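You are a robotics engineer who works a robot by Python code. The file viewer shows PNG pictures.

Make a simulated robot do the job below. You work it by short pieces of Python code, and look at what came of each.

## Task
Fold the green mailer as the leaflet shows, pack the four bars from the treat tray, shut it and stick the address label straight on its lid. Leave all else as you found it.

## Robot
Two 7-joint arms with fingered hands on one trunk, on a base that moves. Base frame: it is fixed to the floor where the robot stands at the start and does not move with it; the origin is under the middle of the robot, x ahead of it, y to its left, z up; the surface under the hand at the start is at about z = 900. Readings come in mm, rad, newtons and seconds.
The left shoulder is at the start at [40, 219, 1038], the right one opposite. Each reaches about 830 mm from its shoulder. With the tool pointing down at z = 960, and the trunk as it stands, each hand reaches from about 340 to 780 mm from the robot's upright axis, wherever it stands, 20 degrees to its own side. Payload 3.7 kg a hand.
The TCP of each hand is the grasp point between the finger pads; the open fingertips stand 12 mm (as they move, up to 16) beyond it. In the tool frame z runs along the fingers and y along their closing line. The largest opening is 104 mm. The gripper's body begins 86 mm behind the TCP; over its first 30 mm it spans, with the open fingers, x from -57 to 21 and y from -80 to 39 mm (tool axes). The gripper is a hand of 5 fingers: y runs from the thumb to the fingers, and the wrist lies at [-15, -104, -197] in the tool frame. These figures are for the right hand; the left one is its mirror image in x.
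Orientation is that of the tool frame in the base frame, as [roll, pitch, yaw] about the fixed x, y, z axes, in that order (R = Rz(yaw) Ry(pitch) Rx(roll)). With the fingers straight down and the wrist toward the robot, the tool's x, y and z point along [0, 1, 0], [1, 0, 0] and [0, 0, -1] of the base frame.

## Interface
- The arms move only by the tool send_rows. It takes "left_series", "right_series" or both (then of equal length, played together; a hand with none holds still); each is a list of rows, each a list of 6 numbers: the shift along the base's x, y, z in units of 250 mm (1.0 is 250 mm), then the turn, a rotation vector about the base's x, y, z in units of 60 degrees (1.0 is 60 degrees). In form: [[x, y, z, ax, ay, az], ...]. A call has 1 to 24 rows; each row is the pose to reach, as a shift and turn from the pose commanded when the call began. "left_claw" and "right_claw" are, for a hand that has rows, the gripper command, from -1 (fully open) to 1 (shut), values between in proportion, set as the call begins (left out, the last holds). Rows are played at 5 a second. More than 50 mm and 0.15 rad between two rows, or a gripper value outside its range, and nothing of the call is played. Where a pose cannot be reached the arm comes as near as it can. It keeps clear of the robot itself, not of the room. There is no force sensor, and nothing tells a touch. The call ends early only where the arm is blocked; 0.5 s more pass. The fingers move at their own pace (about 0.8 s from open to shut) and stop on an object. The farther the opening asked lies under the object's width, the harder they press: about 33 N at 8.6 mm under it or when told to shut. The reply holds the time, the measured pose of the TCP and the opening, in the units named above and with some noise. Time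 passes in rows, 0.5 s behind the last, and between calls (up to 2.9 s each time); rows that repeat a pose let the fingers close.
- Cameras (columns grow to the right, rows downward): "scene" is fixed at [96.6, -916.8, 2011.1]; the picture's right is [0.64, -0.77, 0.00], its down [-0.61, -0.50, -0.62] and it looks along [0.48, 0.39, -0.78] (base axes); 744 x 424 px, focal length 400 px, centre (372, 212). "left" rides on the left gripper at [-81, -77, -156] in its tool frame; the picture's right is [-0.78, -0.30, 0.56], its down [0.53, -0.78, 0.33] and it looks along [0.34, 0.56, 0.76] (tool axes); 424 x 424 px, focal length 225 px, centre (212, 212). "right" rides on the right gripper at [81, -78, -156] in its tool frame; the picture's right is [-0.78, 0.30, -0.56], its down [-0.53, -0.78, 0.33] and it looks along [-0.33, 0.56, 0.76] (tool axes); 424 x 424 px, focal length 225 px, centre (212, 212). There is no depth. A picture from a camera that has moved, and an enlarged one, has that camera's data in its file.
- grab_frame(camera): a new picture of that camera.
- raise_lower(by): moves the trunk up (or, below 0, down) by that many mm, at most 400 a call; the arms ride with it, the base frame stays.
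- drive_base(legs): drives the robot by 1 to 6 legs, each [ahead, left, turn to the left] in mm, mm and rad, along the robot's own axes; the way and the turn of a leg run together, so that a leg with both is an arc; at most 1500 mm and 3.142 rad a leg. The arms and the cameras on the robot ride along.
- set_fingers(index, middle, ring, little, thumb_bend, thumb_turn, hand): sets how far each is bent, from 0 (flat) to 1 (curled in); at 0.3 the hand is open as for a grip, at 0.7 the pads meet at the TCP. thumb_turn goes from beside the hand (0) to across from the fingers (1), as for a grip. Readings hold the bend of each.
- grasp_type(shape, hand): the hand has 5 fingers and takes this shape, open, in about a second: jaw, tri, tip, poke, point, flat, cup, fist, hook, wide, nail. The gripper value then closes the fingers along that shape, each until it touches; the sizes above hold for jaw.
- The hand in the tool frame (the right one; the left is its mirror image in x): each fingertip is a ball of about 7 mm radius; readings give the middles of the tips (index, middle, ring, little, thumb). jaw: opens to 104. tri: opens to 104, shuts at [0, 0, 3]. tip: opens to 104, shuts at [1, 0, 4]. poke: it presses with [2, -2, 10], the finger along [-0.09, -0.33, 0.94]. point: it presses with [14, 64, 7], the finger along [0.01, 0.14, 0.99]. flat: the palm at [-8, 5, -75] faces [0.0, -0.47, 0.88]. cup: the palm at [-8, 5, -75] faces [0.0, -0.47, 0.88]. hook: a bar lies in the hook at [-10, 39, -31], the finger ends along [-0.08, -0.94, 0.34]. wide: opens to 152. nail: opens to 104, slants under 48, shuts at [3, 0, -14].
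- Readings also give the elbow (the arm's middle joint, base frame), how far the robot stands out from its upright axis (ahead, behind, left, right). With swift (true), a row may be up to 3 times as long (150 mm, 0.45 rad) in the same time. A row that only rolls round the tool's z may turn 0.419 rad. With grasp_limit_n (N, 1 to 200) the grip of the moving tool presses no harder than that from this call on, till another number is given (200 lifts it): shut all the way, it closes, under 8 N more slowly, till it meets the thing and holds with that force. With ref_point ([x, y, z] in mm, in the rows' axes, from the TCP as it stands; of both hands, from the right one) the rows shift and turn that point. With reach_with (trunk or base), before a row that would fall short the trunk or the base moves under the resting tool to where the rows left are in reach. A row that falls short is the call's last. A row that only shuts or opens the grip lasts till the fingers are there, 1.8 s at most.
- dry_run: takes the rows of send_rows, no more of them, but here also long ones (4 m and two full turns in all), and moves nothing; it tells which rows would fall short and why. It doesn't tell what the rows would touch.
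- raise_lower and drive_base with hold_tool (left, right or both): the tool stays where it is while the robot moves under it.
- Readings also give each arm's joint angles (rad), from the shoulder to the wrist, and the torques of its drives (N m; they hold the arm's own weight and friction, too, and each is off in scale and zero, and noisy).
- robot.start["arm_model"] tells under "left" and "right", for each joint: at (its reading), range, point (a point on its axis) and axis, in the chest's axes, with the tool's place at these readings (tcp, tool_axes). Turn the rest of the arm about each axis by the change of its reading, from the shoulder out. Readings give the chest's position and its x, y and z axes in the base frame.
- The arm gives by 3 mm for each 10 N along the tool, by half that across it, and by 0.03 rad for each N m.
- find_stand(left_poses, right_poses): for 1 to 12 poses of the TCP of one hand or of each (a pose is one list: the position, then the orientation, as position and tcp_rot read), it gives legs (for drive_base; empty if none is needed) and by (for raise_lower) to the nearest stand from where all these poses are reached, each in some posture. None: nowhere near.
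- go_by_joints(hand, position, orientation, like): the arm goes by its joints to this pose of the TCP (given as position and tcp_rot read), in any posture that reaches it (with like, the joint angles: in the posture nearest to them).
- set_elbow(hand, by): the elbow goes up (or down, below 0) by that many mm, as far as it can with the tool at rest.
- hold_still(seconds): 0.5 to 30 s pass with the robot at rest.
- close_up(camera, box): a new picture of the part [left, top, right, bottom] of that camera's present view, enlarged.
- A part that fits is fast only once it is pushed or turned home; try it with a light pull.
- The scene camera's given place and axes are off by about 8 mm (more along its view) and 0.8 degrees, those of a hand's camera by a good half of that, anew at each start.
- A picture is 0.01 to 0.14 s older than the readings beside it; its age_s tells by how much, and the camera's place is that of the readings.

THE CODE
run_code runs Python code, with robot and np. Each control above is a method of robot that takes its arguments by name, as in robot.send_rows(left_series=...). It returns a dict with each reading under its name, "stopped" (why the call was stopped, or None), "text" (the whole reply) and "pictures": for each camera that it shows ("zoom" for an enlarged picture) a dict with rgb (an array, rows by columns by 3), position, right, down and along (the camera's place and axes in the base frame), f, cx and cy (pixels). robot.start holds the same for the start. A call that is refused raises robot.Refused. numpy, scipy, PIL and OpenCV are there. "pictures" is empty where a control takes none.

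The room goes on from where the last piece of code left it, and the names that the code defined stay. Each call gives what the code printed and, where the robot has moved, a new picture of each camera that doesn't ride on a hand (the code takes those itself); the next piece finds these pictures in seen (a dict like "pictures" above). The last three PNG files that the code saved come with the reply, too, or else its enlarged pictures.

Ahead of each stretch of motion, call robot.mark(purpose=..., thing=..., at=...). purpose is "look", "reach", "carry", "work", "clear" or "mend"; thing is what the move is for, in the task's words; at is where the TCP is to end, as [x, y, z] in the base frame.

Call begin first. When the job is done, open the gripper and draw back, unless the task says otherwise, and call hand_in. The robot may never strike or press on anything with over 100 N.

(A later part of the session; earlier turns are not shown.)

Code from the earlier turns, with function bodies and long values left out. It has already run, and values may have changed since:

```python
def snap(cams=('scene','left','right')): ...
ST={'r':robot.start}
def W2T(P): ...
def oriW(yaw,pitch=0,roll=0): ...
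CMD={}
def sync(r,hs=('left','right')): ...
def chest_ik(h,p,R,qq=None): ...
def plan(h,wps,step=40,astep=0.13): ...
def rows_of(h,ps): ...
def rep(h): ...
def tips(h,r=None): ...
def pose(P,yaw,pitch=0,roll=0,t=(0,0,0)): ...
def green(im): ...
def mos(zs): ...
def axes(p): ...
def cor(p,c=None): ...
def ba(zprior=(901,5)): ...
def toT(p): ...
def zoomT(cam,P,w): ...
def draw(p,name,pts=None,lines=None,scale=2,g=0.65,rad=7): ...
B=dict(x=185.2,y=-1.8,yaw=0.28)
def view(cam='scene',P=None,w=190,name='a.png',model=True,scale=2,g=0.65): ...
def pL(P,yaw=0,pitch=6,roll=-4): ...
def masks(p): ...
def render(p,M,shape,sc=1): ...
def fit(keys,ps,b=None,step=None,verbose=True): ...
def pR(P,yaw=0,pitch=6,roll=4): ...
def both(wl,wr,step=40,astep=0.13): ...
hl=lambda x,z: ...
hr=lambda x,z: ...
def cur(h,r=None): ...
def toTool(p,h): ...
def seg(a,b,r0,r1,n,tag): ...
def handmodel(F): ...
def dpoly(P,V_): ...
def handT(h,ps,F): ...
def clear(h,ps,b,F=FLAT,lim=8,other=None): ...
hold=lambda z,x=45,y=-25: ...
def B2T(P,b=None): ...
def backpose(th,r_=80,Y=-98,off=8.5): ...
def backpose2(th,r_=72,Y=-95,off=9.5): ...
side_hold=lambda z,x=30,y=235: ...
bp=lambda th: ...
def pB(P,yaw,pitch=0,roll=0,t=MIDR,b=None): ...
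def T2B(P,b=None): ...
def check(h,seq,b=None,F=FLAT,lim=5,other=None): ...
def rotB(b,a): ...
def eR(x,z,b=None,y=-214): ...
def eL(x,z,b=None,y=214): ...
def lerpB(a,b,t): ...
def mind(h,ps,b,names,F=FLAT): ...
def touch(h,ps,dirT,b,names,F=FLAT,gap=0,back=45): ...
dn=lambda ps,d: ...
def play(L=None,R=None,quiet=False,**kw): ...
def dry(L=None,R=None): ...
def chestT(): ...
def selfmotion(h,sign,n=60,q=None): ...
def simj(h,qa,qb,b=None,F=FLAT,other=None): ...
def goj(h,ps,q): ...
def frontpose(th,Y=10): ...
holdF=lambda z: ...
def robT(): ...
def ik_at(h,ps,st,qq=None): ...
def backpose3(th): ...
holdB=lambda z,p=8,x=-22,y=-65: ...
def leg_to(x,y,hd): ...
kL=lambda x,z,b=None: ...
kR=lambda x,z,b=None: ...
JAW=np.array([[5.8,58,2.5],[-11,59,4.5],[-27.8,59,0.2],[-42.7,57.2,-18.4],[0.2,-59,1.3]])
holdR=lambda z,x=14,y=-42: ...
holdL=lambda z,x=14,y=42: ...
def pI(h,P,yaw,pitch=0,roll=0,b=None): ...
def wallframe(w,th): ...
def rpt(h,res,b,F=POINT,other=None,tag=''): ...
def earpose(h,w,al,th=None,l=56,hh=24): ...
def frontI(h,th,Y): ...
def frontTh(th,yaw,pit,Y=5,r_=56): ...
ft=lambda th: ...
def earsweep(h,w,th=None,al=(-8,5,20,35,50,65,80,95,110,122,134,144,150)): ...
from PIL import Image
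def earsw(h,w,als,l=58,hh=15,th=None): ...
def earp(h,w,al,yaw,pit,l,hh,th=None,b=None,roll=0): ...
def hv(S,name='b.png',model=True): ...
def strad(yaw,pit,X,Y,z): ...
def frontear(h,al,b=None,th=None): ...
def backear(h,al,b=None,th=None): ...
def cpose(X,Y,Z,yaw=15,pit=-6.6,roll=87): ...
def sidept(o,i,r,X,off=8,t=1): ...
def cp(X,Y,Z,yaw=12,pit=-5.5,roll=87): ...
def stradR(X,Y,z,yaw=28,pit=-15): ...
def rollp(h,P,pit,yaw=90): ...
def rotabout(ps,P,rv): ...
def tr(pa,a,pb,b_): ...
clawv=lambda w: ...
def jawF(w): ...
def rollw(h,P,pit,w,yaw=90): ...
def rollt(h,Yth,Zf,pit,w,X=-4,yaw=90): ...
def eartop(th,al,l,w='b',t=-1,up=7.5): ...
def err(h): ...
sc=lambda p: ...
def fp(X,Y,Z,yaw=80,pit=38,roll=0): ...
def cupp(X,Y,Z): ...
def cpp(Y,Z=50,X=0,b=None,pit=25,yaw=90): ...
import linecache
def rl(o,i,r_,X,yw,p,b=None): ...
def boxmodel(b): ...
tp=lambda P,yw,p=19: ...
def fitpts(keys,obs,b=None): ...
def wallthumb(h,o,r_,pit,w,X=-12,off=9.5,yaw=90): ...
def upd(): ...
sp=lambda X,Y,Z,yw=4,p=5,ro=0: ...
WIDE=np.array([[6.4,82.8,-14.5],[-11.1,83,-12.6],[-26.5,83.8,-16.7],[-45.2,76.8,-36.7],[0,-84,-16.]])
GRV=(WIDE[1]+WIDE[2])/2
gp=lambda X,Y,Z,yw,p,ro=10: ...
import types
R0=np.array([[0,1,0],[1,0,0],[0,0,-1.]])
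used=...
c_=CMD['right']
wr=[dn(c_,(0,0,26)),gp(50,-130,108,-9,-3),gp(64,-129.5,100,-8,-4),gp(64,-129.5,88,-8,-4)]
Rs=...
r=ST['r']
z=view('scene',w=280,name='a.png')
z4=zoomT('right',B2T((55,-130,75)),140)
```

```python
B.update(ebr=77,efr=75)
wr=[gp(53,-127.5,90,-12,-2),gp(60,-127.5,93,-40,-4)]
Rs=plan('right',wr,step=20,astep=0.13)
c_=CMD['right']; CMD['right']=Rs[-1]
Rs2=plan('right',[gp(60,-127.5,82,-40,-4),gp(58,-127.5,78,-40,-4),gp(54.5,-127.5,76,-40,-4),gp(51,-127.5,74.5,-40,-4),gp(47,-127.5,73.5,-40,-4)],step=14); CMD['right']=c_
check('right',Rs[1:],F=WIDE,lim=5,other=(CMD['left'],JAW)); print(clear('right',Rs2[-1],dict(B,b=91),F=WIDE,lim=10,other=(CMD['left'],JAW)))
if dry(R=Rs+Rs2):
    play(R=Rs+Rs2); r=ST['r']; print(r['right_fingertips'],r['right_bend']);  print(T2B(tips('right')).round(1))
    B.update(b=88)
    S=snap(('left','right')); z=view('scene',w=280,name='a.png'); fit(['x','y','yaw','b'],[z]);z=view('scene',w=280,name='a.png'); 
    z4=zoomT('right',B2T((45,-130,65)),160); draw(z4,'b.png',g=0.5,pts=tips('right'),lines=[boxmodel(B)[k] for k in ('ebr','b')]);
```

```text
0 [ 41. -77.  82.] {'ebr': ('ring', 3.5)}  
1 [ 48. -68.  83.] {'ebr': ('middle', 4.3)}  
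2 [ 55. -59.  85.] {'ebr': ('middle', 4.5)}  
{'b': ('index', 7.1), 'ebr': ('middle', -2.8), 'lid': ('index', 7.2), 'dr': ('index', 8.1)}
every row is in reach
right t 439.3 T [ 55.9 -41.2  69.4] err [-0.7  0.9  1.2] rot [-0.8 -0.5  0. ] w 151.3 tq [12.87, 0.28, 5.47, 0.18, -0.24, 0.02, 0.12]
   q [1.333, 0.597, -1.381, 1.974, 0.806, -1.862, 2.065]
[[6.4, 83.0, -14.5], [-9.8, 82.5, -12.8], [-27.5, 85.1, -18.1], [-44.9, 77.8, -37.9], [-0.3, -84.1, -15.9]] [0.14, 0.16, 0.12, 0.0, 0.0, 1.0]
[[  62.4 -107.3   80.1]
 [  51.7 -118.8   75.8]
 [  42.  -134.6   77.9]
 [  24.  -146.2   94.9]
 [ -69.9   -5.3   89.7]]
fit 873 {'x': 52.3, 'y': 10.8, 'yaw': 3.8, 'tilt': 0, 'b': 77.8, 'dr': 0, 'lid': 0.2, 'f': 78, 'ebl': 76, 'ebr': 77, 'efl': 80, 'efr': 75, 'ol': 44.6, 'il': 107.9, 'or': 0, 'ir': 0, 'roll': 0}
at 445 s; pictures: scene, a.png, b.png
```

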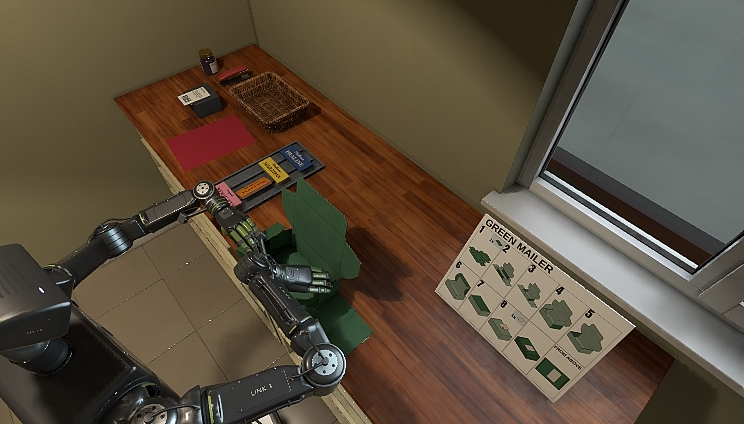

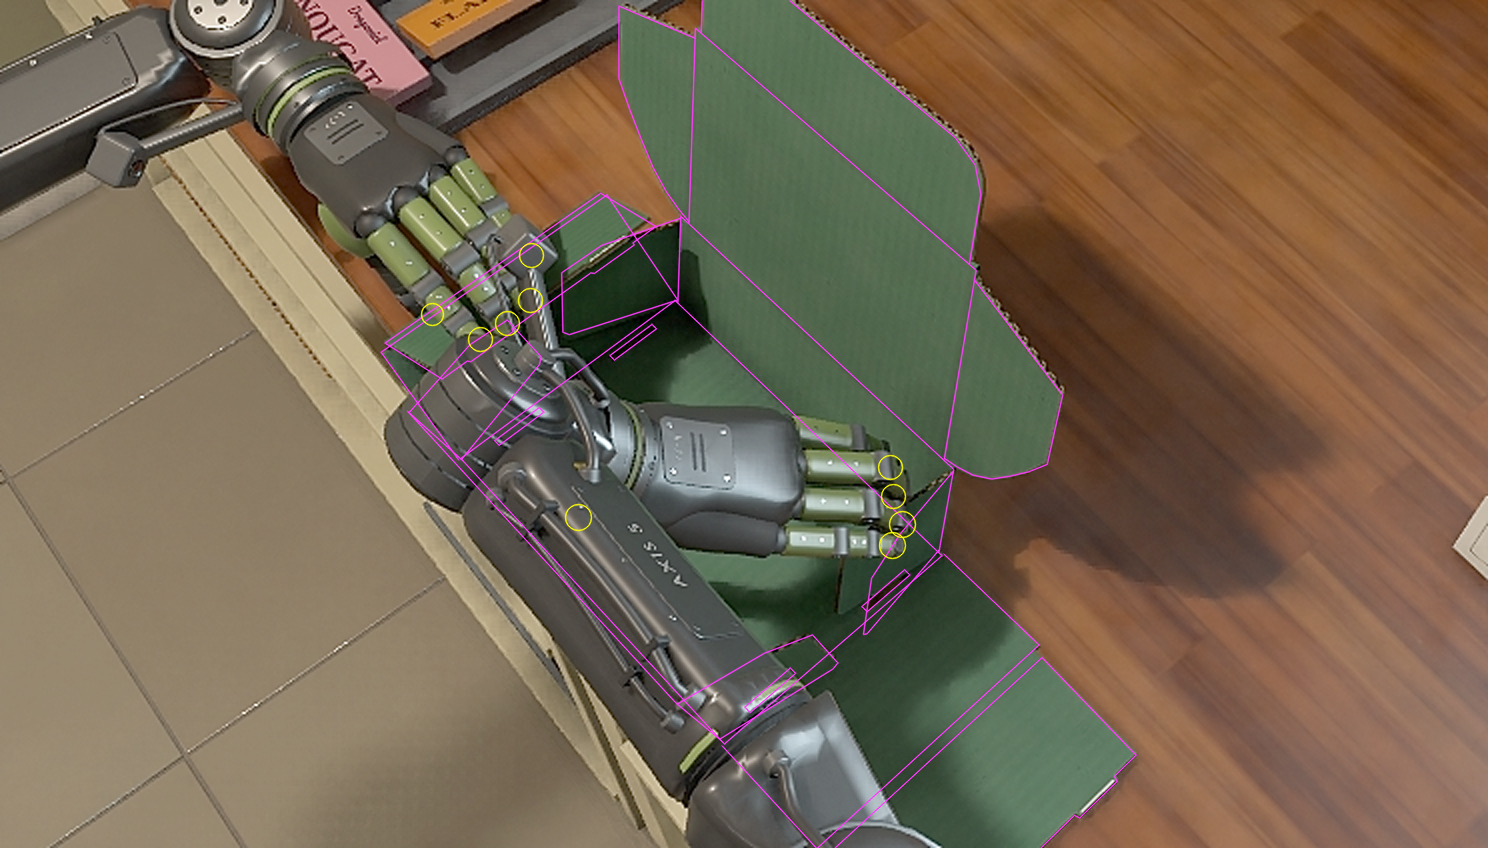

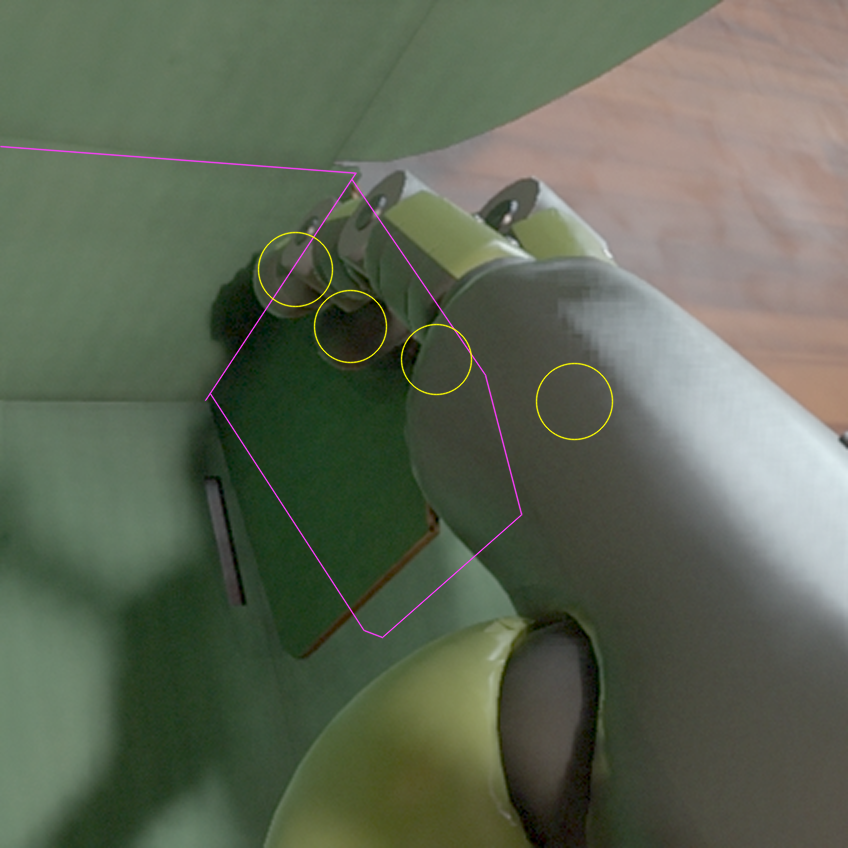

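```python
g0=T2B(W2T(CMD['right'][0]+CMD['right'][1]@GRV)); print(g0, T2B(tips('right')).round(1))
Y_=g0[1]
wr=[gp(g0[0]-1,Y_,69,-31,-5),gp(g0[0]-4,Y_,65.5,-27,-6),gp(g0[0]-8.5,Y_,63,-23,-6),gp(g0[0]-13,Y_,61,-19,-6),gp(g0[0]-17,Y_,60,-16,-6)]
Rs=plan('right',wr,step=14)
for ps in Rs: print(T2B(W2T(WIDE[4]@ps[1].T+ps[0])).round(),clear('right',ps,B,F=WIDE,lim=6))
play(R=Rs[:3]); print(T2B(tips('right')).round(1)[1:3])
if err('right')[2]<6.5 and ST['ok']: play(R=Rs[3:])
r=ST['r']; print(r['right_fingertips'],r['right_bend']);  print(T2B(tips('right')).round(1))
B.update(b=86,ebr=92)
S=snap(('left','right')); z=view('scene',w=280,name='a.png'); fit(['x','y','yaw','b'],[z]);z=view('scene',w=280,name='a.png'); 
z4=zoomT('right',B2T((45,-120,55)),180); draw(z4,'b.png',g=0.5,pts=tips('right'),lines=[boxmodel(B)[k] for k in ('ebr','b')]);
```

```text
[  57.54 -118.37   73.5 ] [[  71.   -96.8   80.1]
 [  61.4 -109.3   75.8]
 [  53.2 -125.9   77.9]
 [  36.3 -139.    94.9]
 [ -69.7   -7.    89.7]]
[-77. -17.  88.] {'ebr': ('ring', -3.8)}
[-86. -27.  88.] {'f': ('thumb', 4.5), 'ebr': ('ring', -3.7)}
[-97. -37.  85.] {'f': ('thumb', -1.4), 'ebr': ('ring', -3.1)}
[-106.  -47.   83.] {'f': ('thumb', 3.7), 'ebr': ('ring', -2.6)}
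[-114.  -55.   82.] {'ebr': ('ring', -2.3)}
right t 448.2 T [ 36.4 -54.4  64.1] err [-0.1  2.1  3.5] rot [-1.3 -1.4  0.1] w 151.9 tq [9.92, 1.83, 3.74, -0.32, 0.18, 0.15, 0.17]
   q [1.307, 0.716, -1.375, 2.096, 0.812, -1.737, 1.904]
[[  52.8 -109.6   70.3]
 [  46.1 -123.9   69.7]]
right t 449.4 T [ 22.7 -64.4  60.1] err [-0.1  1.9  2.5] rot [-0.6 -1.2  0.1] w 151.9 tq [10.47, 1.69, 4.25, 0.61, 0.03, 0.03, 0.13]
   q [1.286, 0.798, -1.372, 2.171, 0.815, -1.648, 1.806]
[[6.4, 83.0, -14.5], [-12.4, 84.0, -13.6], [-26.3, 82.9, -16.5], [-44.9, 77.8, -37.9], [-0.3, -84.1, -15.9]] [0.14, 0.15, 0.13, 0.0, 0.0, 1.0]
[[  47.3  -92.4   68.6]
 [  42.9 -110.3   64.5]
 [  38.  -123.6   65.1]
 [  28.5 -143.7   83.4]
 [-114.7  -53.3   82.6]]
fit 1019 {'x': 63.7, 'y': 15.8, 'yaw': -1.5, 'tilt': 0, 'b': 92.0, 'dr': 0, 'lid': 0.2, 'f': 78, 'ebl': 76, 'ebr': 92, 'efl': 80, 'efr': 75, 'ol': 44.6, 'il': 107.9, 'or': 0, 'ir': 0, 'roll': 0}
at 456 s; pictures: scene, a.png, b.png
```

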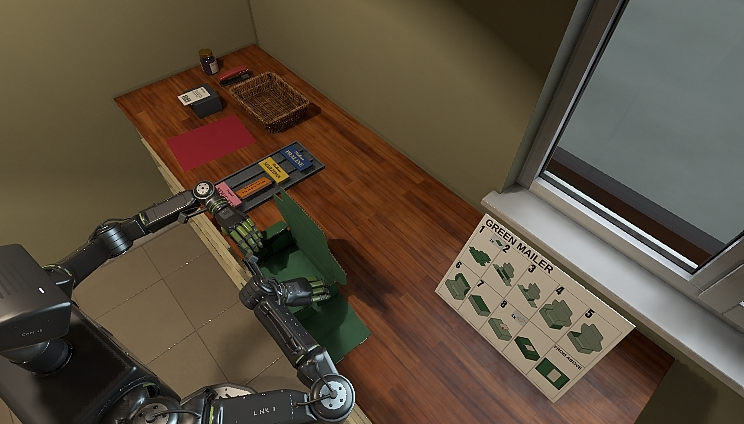

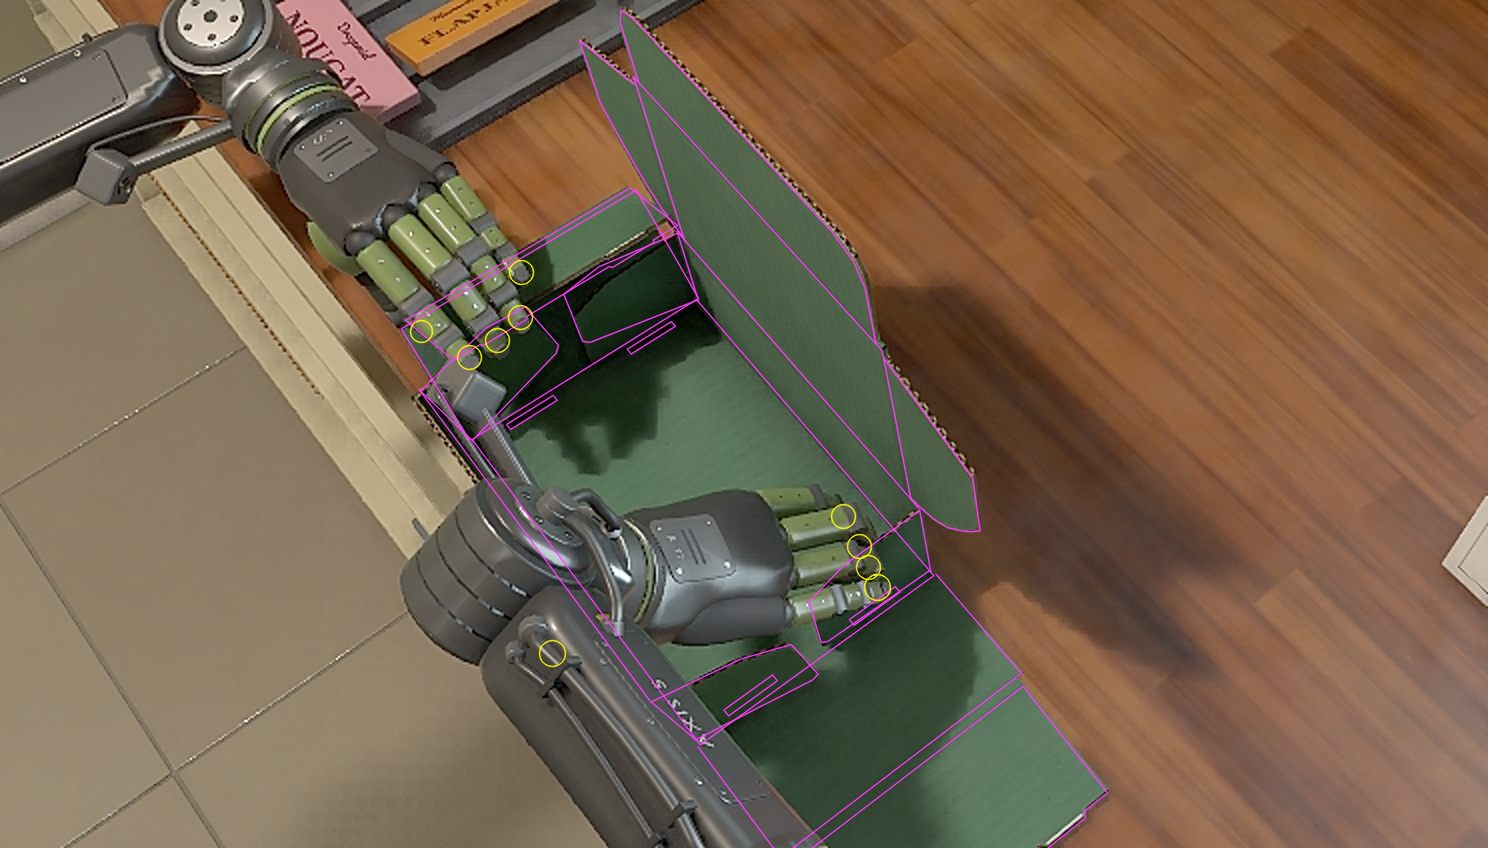

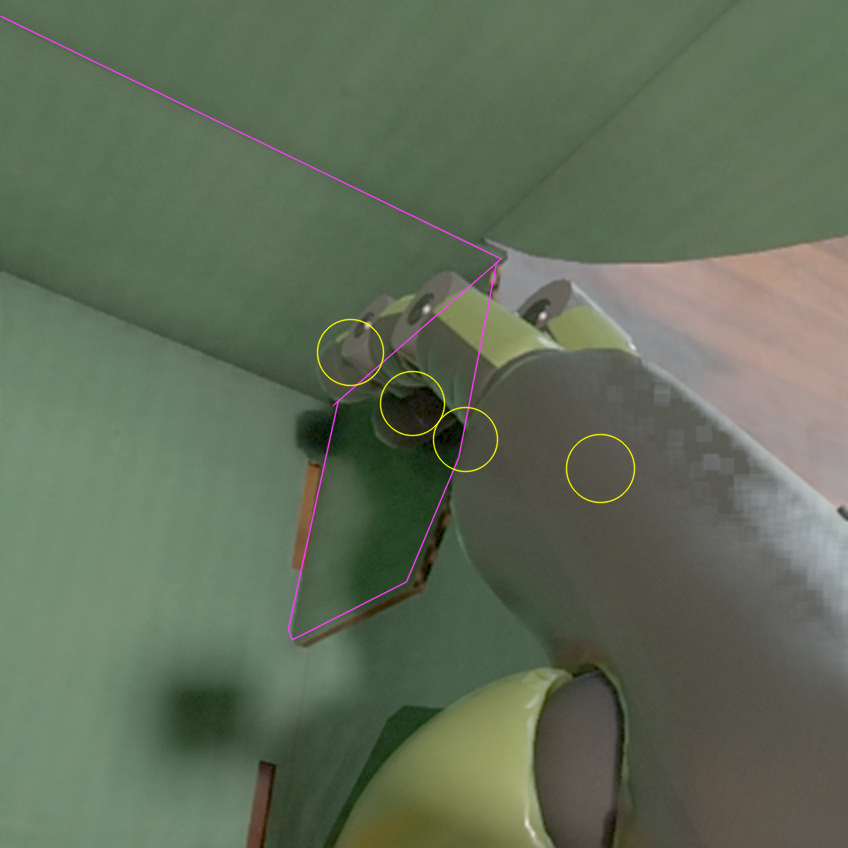

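```python
print(T2B(tips('right')).round(1))
r=robot.set_fingers(thumb_bend=0.28,hand='right'); ST['r']=r; rep('right'); print(r['right_fingertips'],r['right_bend']); 
B.update(f=87)
S=snap(('left','right')); z=view('scene',w=280,name='a.png'); fit(['x','y','yaw','b'],[z]);z=view('scene',w=280,name='a.png'); hv(S); print(T2B(tips('right')).round(1),T2B(tips('left')).round(1))
```

```text
[[  44.4  -93.    68.6]
 [  41.6 -111.1   64.5]
 [  38.  -124.9   65.1]
 [  30.4 -145.8   83.4]
 [-120.5  -68.9   82.6]]
right t 458.8 T [ 22.3 -64.8  58.2] err [-0.6  1.5  0.6] rot [-0.4 -0.4 -0.1] w 118.5 tq [11.24, 1.3, 5.38, 0.88, -0.37, 0.21, 0.01]
[[6.4, 83.0, -14.5], [-12.5, 82.2, -13.6], [-28.2, 85.5, -17.3], [-44.9, 77.8, -37.9], [-26.9, -45.9, -1.6]] [0.14, 0.16, 0.12, 0.0, 0.0, 1.0]
fit 1099 {'x': 71.0, 'y': 14.0, 'yaw': 0.3, 'tilt': 0, 'b': 92.0, 'dr': 0, 'lid': 0.2, 'f': 87, 'ebl': 76, 'ebr': 92, 'efl': 80, 'efr': 75, 'ol': 44.6, 'il': 107.9, 'or': 0, 'ir': 0, 'roll': 0}
[[  33.8  -93.1   65.4]
 [  28.6 -110.8   61.5]
 [  28.4 -127.3   62.1]
 [  18.2 -145.5   80.3]
 [ -99.9  -94.7   59.7]] [[-73.1  94.9 120.3]
 [-56.4  93.  121.9]
 [-39.1  96.1 124.3]
 [-25.4 113.  136.3]
 [-71.8 183.2  43.2]]
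at 463 s; pictures: scene, a.png, b.png
```

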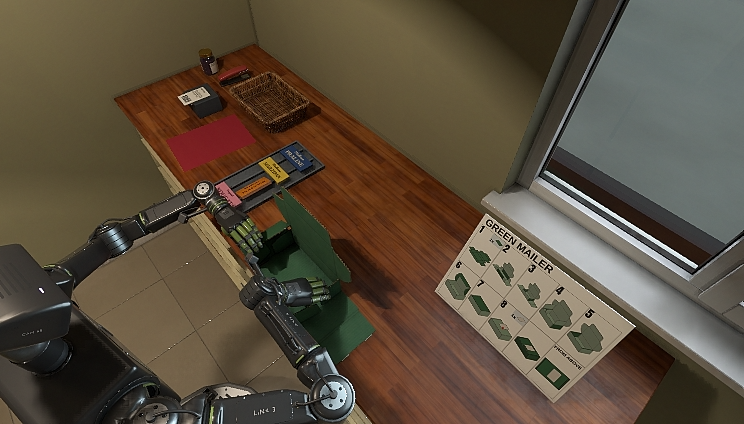

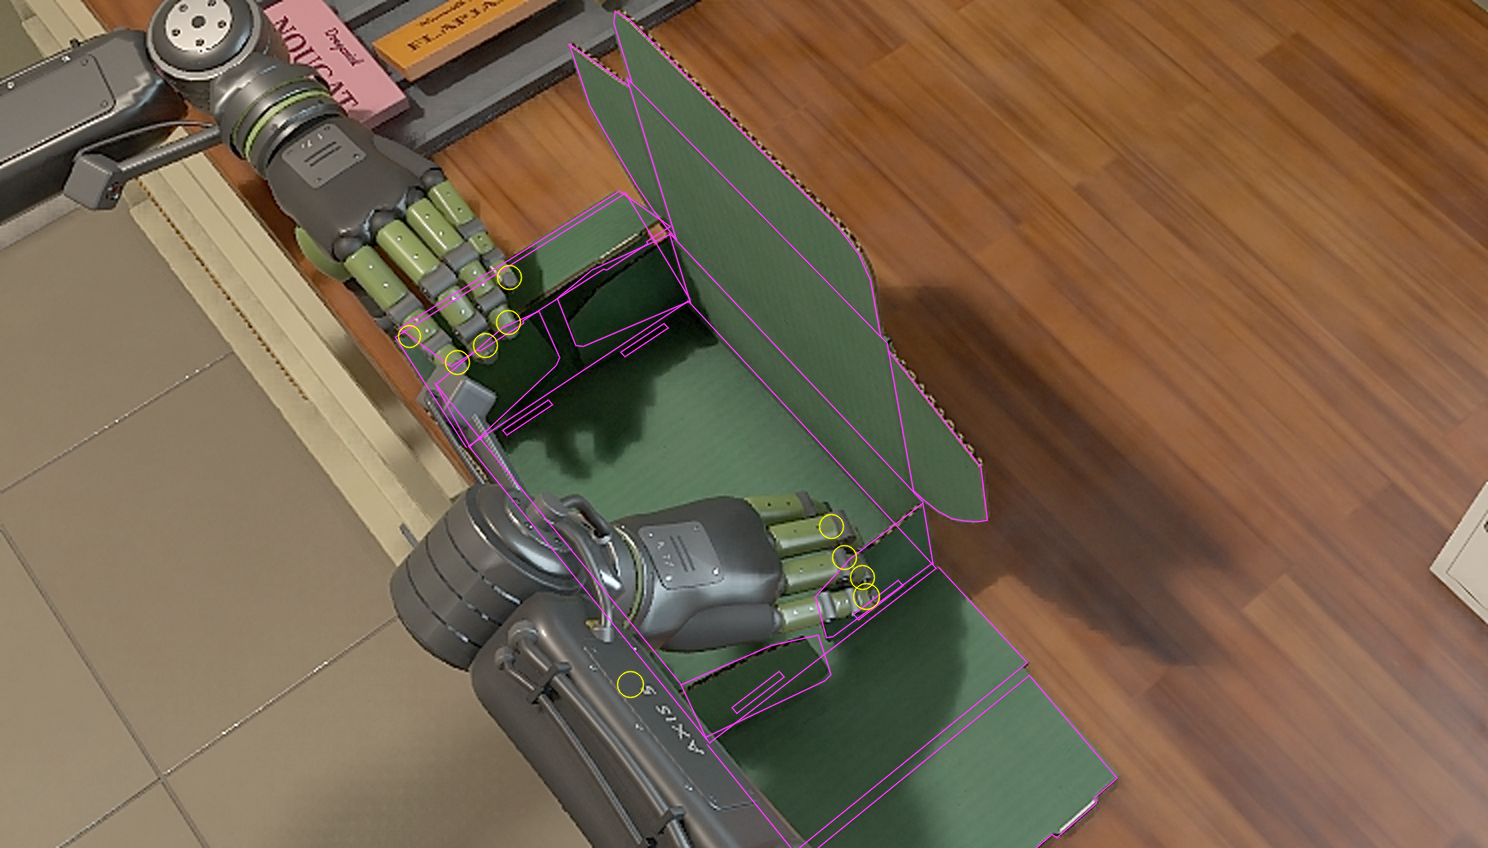

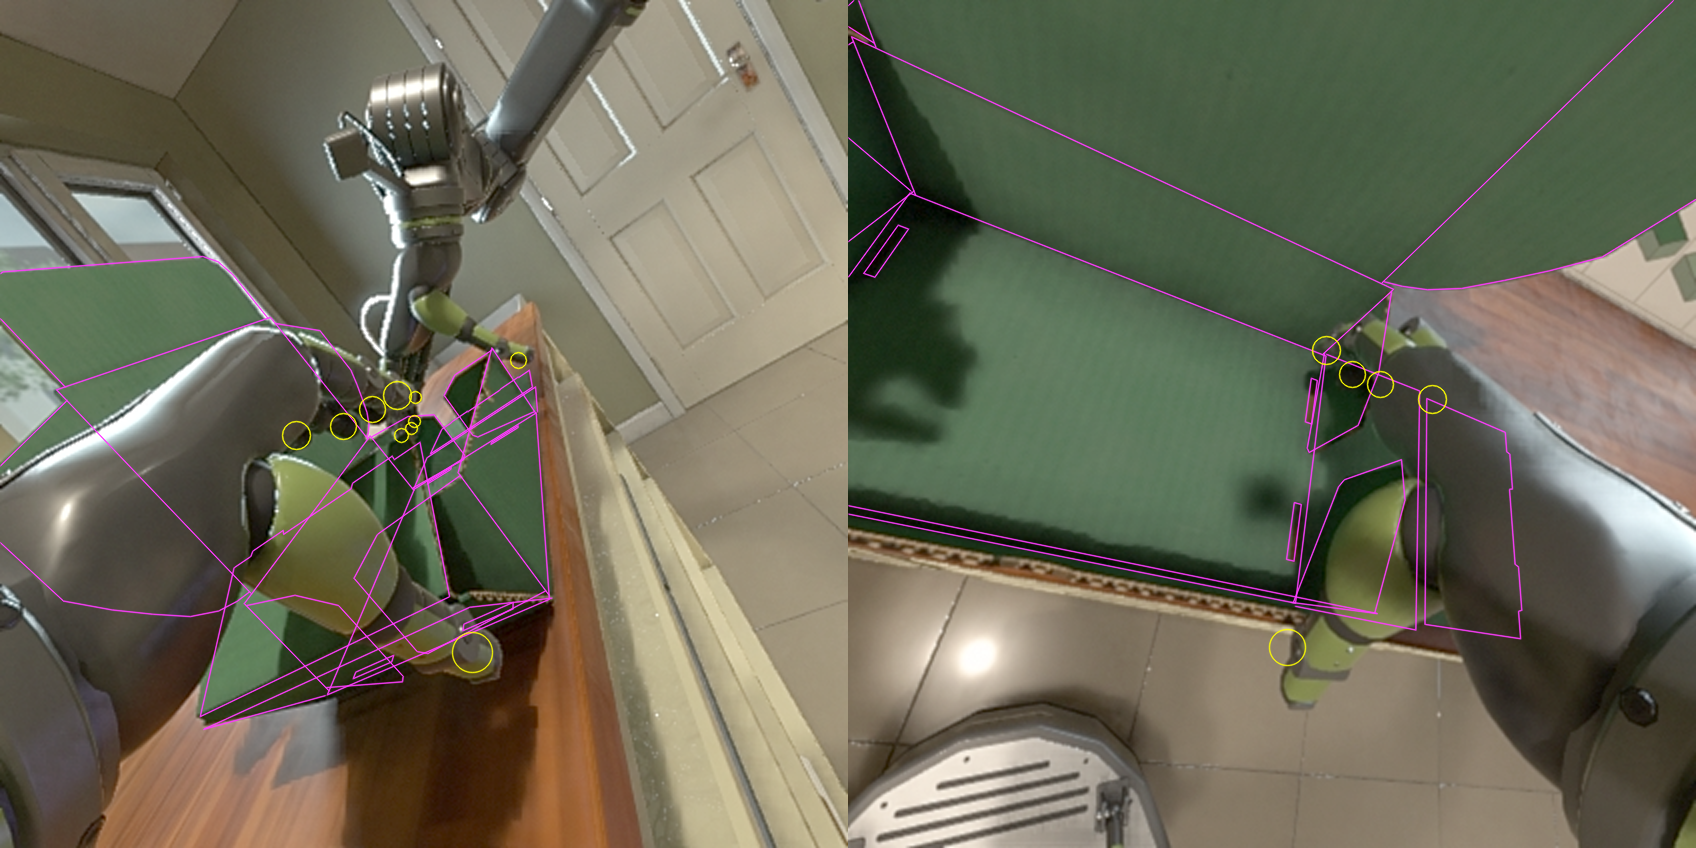

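```python
ims=[]
for cam,P,w in (('right',(-85,-60,70),240),('left',(-80,0,70),170)):
    z4=zoomT(cam,B2T(P),w); ls=[boxmodel(dict(B,f=a_))['f'] for a_ in (78,84,90)]
    ims.append(draw(z4,None,g=0.55,pts=tips('right'),lines=ls))
Image.fromarray(np.hstack(ims)).save('b.png')
z3=zoomT('scene',B2T((-70,100,70)),124); draw(z3,'a.png',g=0.5,lines=[boxmodel(dict(B,f=a_))['f'] for a_ in (78,84,90)]);
```

```text
at 468 s; pictures: b.png, a.png
```

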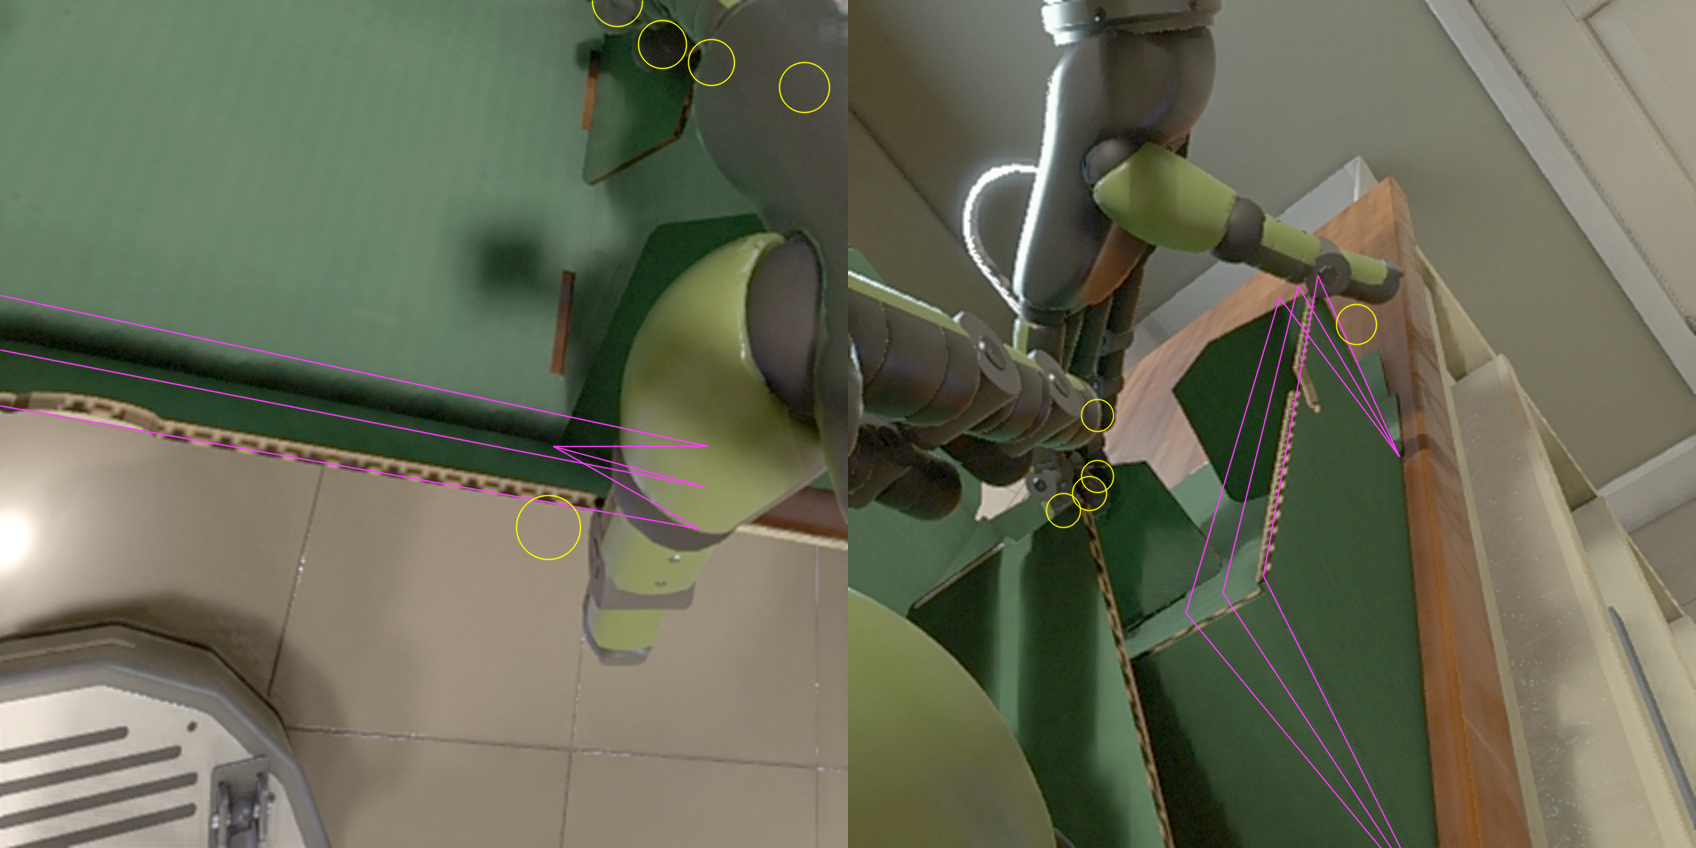

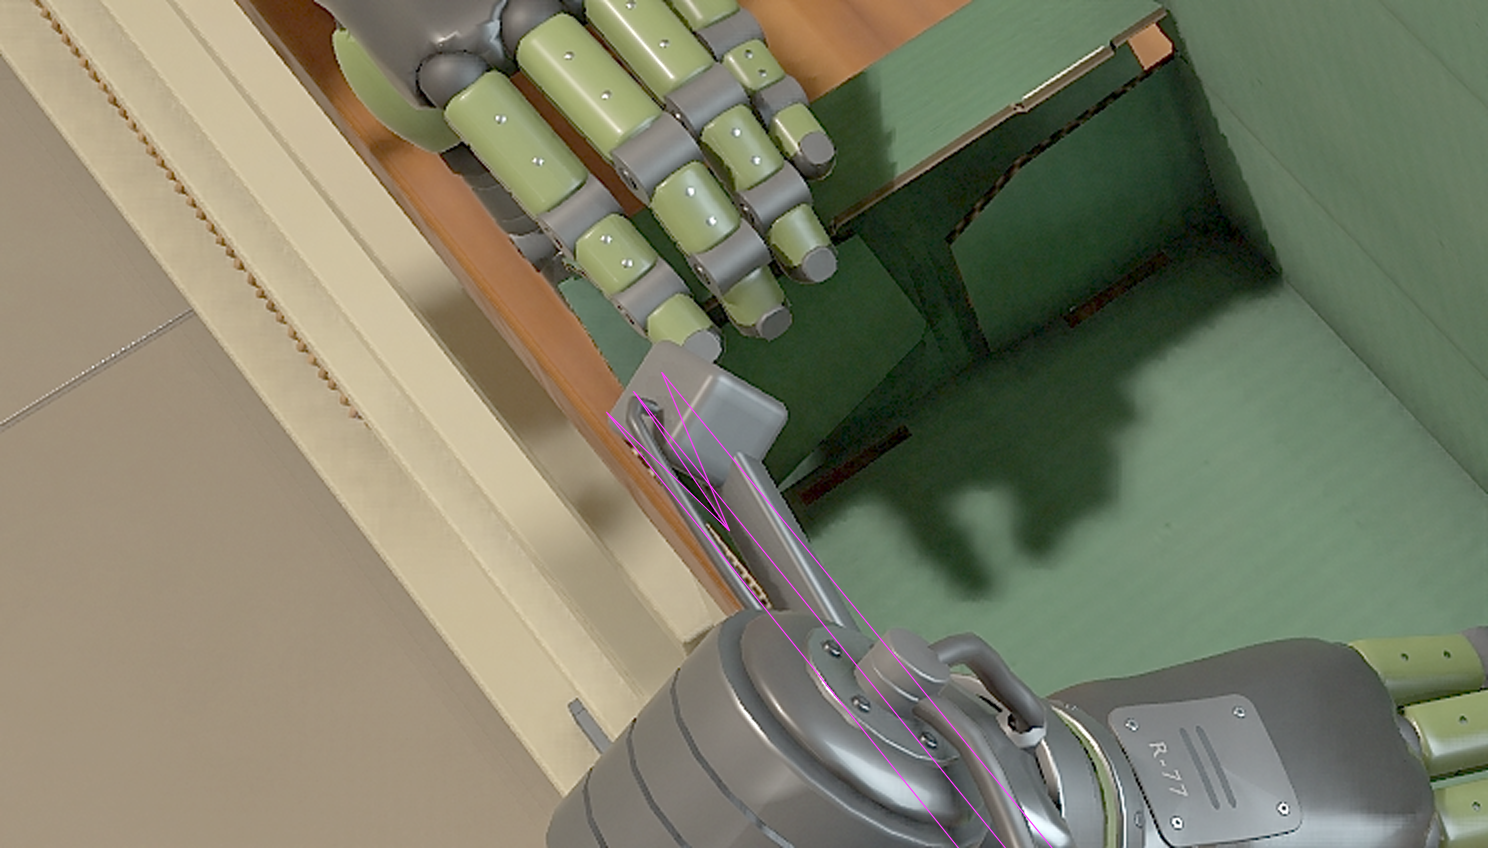

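```python
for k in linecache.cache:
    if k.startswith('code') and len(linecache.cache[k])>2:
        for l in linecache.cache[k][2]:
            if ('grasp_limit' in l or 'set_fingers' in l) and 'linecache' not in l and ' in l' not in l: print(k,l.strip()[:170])
print(r['text'])
```

```text
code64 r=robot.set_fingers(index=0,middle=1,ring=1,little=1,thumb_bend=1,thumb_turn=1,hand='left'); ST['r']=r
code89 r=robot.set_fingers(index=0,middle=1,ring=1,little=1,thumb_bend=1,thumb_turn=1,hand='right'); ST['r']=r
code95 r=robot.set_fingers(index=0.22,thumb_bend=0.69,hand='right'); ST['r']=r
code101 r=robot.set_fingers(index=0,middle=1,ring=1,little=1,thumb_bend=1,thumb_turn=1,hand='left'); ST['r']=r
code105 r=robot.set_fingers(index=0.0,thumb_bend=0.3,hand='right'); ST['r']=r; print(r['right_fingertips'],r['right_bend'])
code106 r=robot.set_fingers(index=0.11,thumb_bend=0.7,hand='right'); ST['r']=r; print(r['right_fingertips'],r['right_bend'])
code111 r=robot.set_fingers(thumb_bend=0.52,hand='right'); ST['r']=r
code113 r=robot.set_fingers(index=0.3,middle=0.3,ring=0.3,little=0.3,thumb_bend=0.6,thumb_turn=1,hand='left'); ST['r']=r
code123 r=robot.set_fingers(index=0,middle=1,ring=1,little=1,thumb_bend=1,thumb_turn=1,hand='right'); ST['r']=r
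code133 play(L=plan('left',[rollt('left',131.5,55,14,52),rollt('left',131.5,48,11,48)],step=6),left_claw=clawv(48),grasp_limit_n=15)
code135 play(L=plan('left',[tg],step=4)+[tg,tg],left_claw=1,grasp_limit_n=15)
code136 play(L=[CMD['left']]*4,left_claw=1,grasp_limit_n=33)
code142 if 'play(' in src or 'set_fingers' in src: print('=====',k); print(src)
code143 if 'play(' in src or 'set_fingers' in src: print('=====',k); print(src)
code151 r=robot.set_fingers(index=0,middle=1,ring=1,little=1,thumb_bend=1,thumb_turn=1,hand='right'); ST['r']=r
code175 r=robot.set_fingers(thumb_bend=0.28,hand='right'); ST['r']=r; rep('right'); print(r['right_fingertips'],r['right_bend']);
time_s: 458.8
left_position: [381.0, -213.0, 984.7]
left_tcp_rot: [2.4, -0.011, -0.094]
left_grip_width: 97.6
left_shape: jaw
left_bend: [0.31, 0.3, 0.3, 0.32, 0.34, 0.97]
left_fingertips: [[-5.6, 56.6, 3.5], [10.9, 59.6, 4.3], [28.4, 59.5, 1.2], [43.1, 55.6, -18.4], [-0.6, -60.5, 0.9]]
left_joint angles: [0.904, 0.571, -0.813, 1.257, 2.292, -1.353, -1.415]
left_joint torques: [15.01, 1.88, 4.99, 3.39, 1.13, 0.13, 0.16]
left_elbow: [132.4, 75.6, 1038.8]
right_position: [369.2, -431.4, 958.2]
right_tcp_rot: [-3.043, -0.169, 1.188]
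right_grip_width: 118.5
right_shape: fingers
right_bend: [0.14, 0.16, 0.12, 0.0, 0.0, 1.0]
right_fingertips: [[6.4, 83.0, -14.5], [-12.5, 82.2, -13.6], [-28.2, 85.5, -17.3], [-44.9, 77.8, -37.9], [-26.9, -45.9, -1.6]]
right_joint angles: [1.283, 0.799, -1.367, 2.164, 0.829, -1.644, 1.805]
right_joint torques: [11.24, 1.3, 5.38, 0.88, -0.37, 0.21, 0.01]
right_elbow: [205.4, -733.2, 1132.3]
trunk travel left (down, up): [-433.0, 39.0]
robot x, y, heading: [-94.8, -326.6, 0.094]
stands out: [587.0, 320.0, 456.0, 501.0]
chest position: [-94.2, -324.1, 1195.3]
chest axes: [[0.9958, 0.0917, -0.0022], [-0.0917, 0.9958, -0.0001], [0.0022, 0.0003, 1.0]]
at 468 s; pictures: none, as the robot has not moved
```

```python
gT=W2T(CMD['right'][0]+CMD['right'][1]@GRV); c_=CMD['right']
Rs=[dn(rotabout(c_,gT,(0,-a_,0)),(0,0,-a_/4.5)) for a_ in (2.2,4.5,6.8,9)]
B.update(ol=46,il=104)
Ls=plan('left',[wallthumb('left',46,72,42,104,X=-6,off=17)],step=20)
check('left',Ls,F=JAW,lim=6,other=(Rs[-1],WIDE))
if dry(L=Ls,R=Rs):
    play(L=Ls,R=Rs); r=ST['r']; print(r['right_fingertips'],r['right_bend'])
    B.update(f=86)
    z=view('scene',w=280,name='a.png'); fit(['x','y','yaw','b'],[z]);z=view('scene',w=280,name='a.png')
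    ims=[]
    for cam,P,w in (('right',(-65,-60,70),260),('left',(-70,0,70),220)):
        z4=zoomT(cam,B2T(P),w); ls=[boxmodel(dict(B,f=a_))['f'] for a_ in (78,84,90)]
        ims.append(draw(z4,None,g=0.55,pts=tips('right'),lines=ls))
    Image.fromarray(np.hstack(ims)).save('b.png')
```

```text
every row is in reach
left t 471.8 T [ 63.1 156.7  84.8] err [-1.3  0.4  2.6] rot [-0.7 -0.6  0.1] w 97.6 tq [17.55, 0.8, 3.62, 4.35, 1.11, -0.03, 0.05]
   q [1.105, 0.332, -0.834, 0.726, 2.255, -1.581, -1.576]
right t 471.8 T [ 23.1 -65.9  44.8] err [-1.   0.4  1.3] rot [-0.5 -0.3  0.4] w 126.0 tq [10.85, 1.41, 4.68, 1.57, -0.45, 0.11, 0.14]
   q [1.241, 0.808, -1.459, 2.246, 0.585, -1.641, 1.89]
[[6.4, 83.0, -14.5], [-10.4, 82.8, -13.0], [-28.0, 83.4, -16.3], [-44.9, 77.8, -37.9], [-45.3, -48.9, -12.0]] [0.14, 0.16, 0.12, 0.0, 0.07, 1.0]
fit 1361 {'x': 71.1, 'y': 13.7, 'yaw': 0.4, 'tilt': 0, 'b': 92.1, 'dr': 0, 'lid': 0.2, 'f': 86, 'ebl': 76, 'ebr': 92, 'efl': 80, 'efr': 75, 'ol': 46, 'il': 104, 'or': 0, 'ir': 0, 'roll': 0}
at 478 s; pictures: scene, a.png, b.png
```

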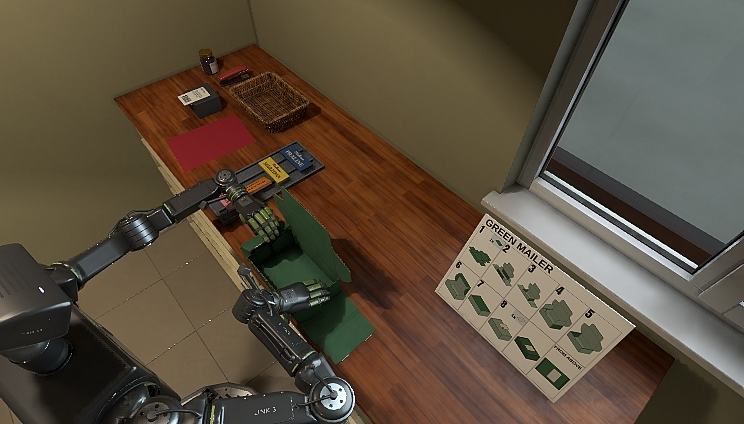

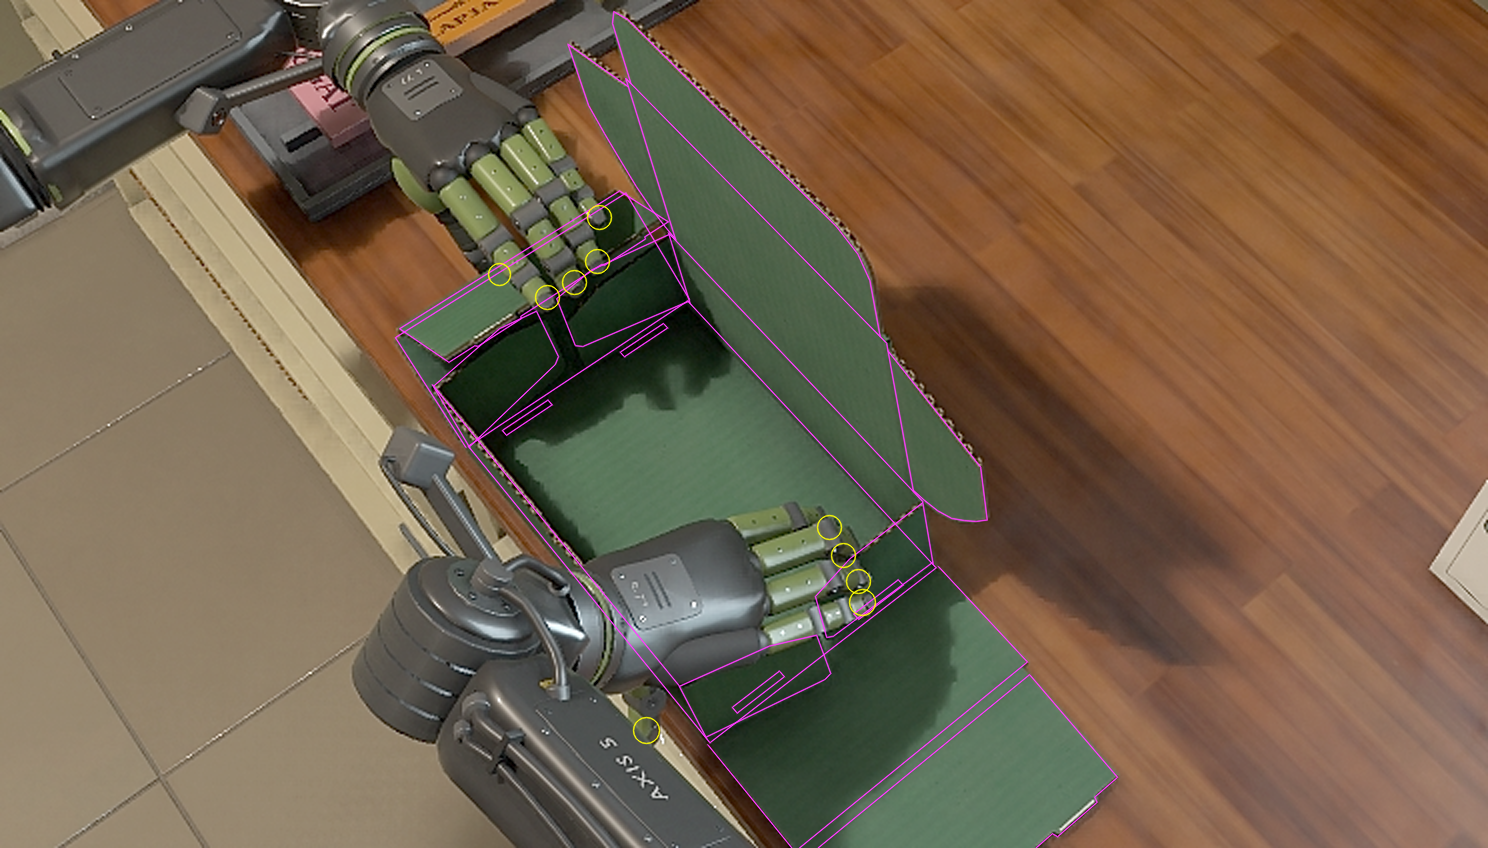

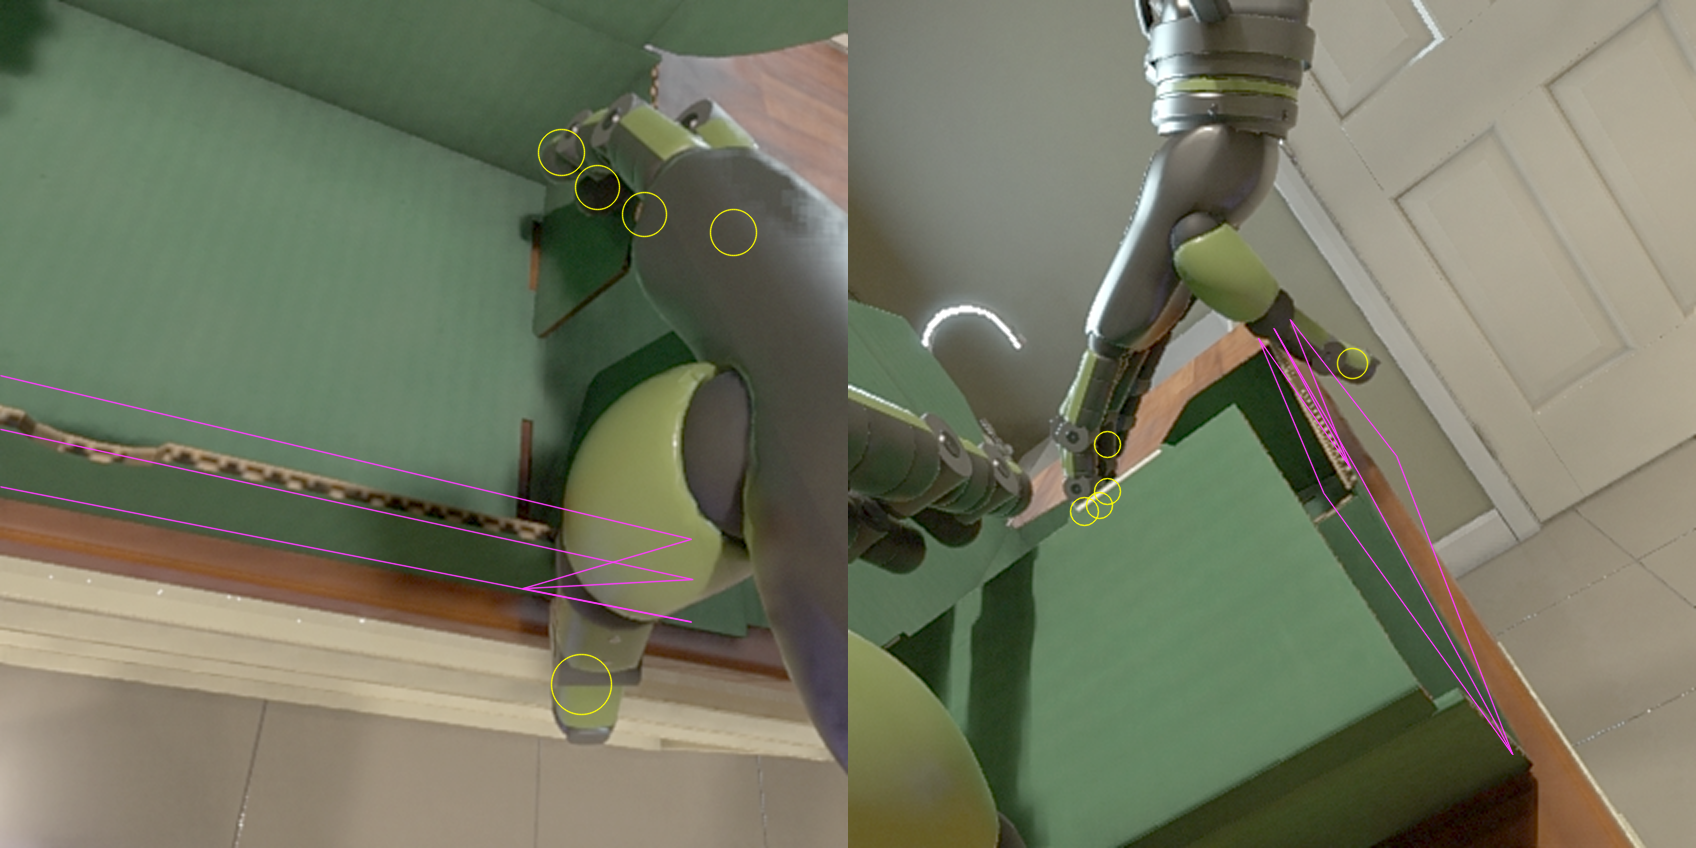

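```python
gT=W2T(CMD['right'][0]+CMD['right'][1]@GRV); c_=CMD['right']
Rs=[rotabout(c_,gT,(0,-a_,0)) for a_ in (1.2,2.4)]
XL=-6
Ls=plan('left',[wallthumb('left',46,65,40,104,X=XL),wallthumb('left',56,60,37,104,X=XL),wallthumb('left',64,54,34,104,X=XL)],step=14)
robot.mark(purpose='work',thing='left side wall of the green mailer',at=rollt('left',132,88,24,60,X=XL+11)[0].round().tolist())
ps=Ls[-1]; print(T2B(W2T((jawF(60)*[-1,1,1])[[1,4]]@ps[1].T+ps[0])).round())
if dry(L=Ls,R=Rs):
    play(L=Ls,R=Rs)
    Ls=[CMD['left']]+plan('left',[rollt('left',134,95,28,60,X=XL+11),rollt('left',132.5,88,24,60,X=XL+11),rollt('left',132,80,21,60,X=XL+11)],step=9)
    if ST['ok']: play(L=Ls,left_claw=clawv(60),grasp_limit_n=33)
    B.update(ol=90,il=106,efl=89,ebl=89,f=87)
    S=snap(('left','right')); z=view('scene',w=280,name='a.png'); fit(['x','y','yaw','b'],[z]); z=view('scene',w=220,P=B2T((0,40,50)),name='a.png'); hv(S); print(T2B(tips('left')).round(1))
```

```text
[[  5.  72.  95.]
 [ -6. 136.  56.]]
every row is in reach
left t 479.7 T [ 62.5 120.5  82.3] err [-2.1 -0.1  2.1] rot [-0.7 -0.6 -0.1] w 97.5 tq [16.32, 0.7, 4.42, 3.4, 1.33, 0.11, 0.09]
   q [1.107, 0.335, -0.892, 0.913, 2.149, -1.45, -1.443]
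right t 479.7 T [ 23.7 -65.6  41.6] err [-1.2  0.7  1.3] rot [-0.6 -0.4  0.4] w 125.9 tq [10.96, 1.93, 4.87, 1.09, -0.41, 0.01, 0.1]
   q [1.223, 0.808, -1.482, 2.262, 0.511, -1.642, 1.909]
left t 482.7 T [ 62.9 112.8  75.9] err [-1.6  0.7  2. ] rot [-0.7 -0.6 -0.1] w 63.7 tq [17.75, 0.18, 5.62, 3.08, 1.05, 0.23, 0.08]
   q [1.199, 0.347, -1.037, 1.016, 2.039, -1.382, -1.309]
fit 3428 {'x': 70.8, 'y': -2.6, 'yaw': 0.8, 'tilt': 0, 'b': 91.8, 'dr': 0, 'lid': 0.2, 'f': 87, 'ebl': 89, 'ebr': 92, 'efl': 89, 'efr': 75, 'ol': 90, 'il': 106, 'or': 0, 'ir': 0, 'roll': 0}
[[-12.8  81.1  85.5]
 [  4.   79.6  85.6]
 [ 20.6  86.6  86.1]
 [ 35.1  90.2  99. ]
 [ -6.5 151.8  56.8]]
at 483 s; pictures: scene, a.png, b.png
```

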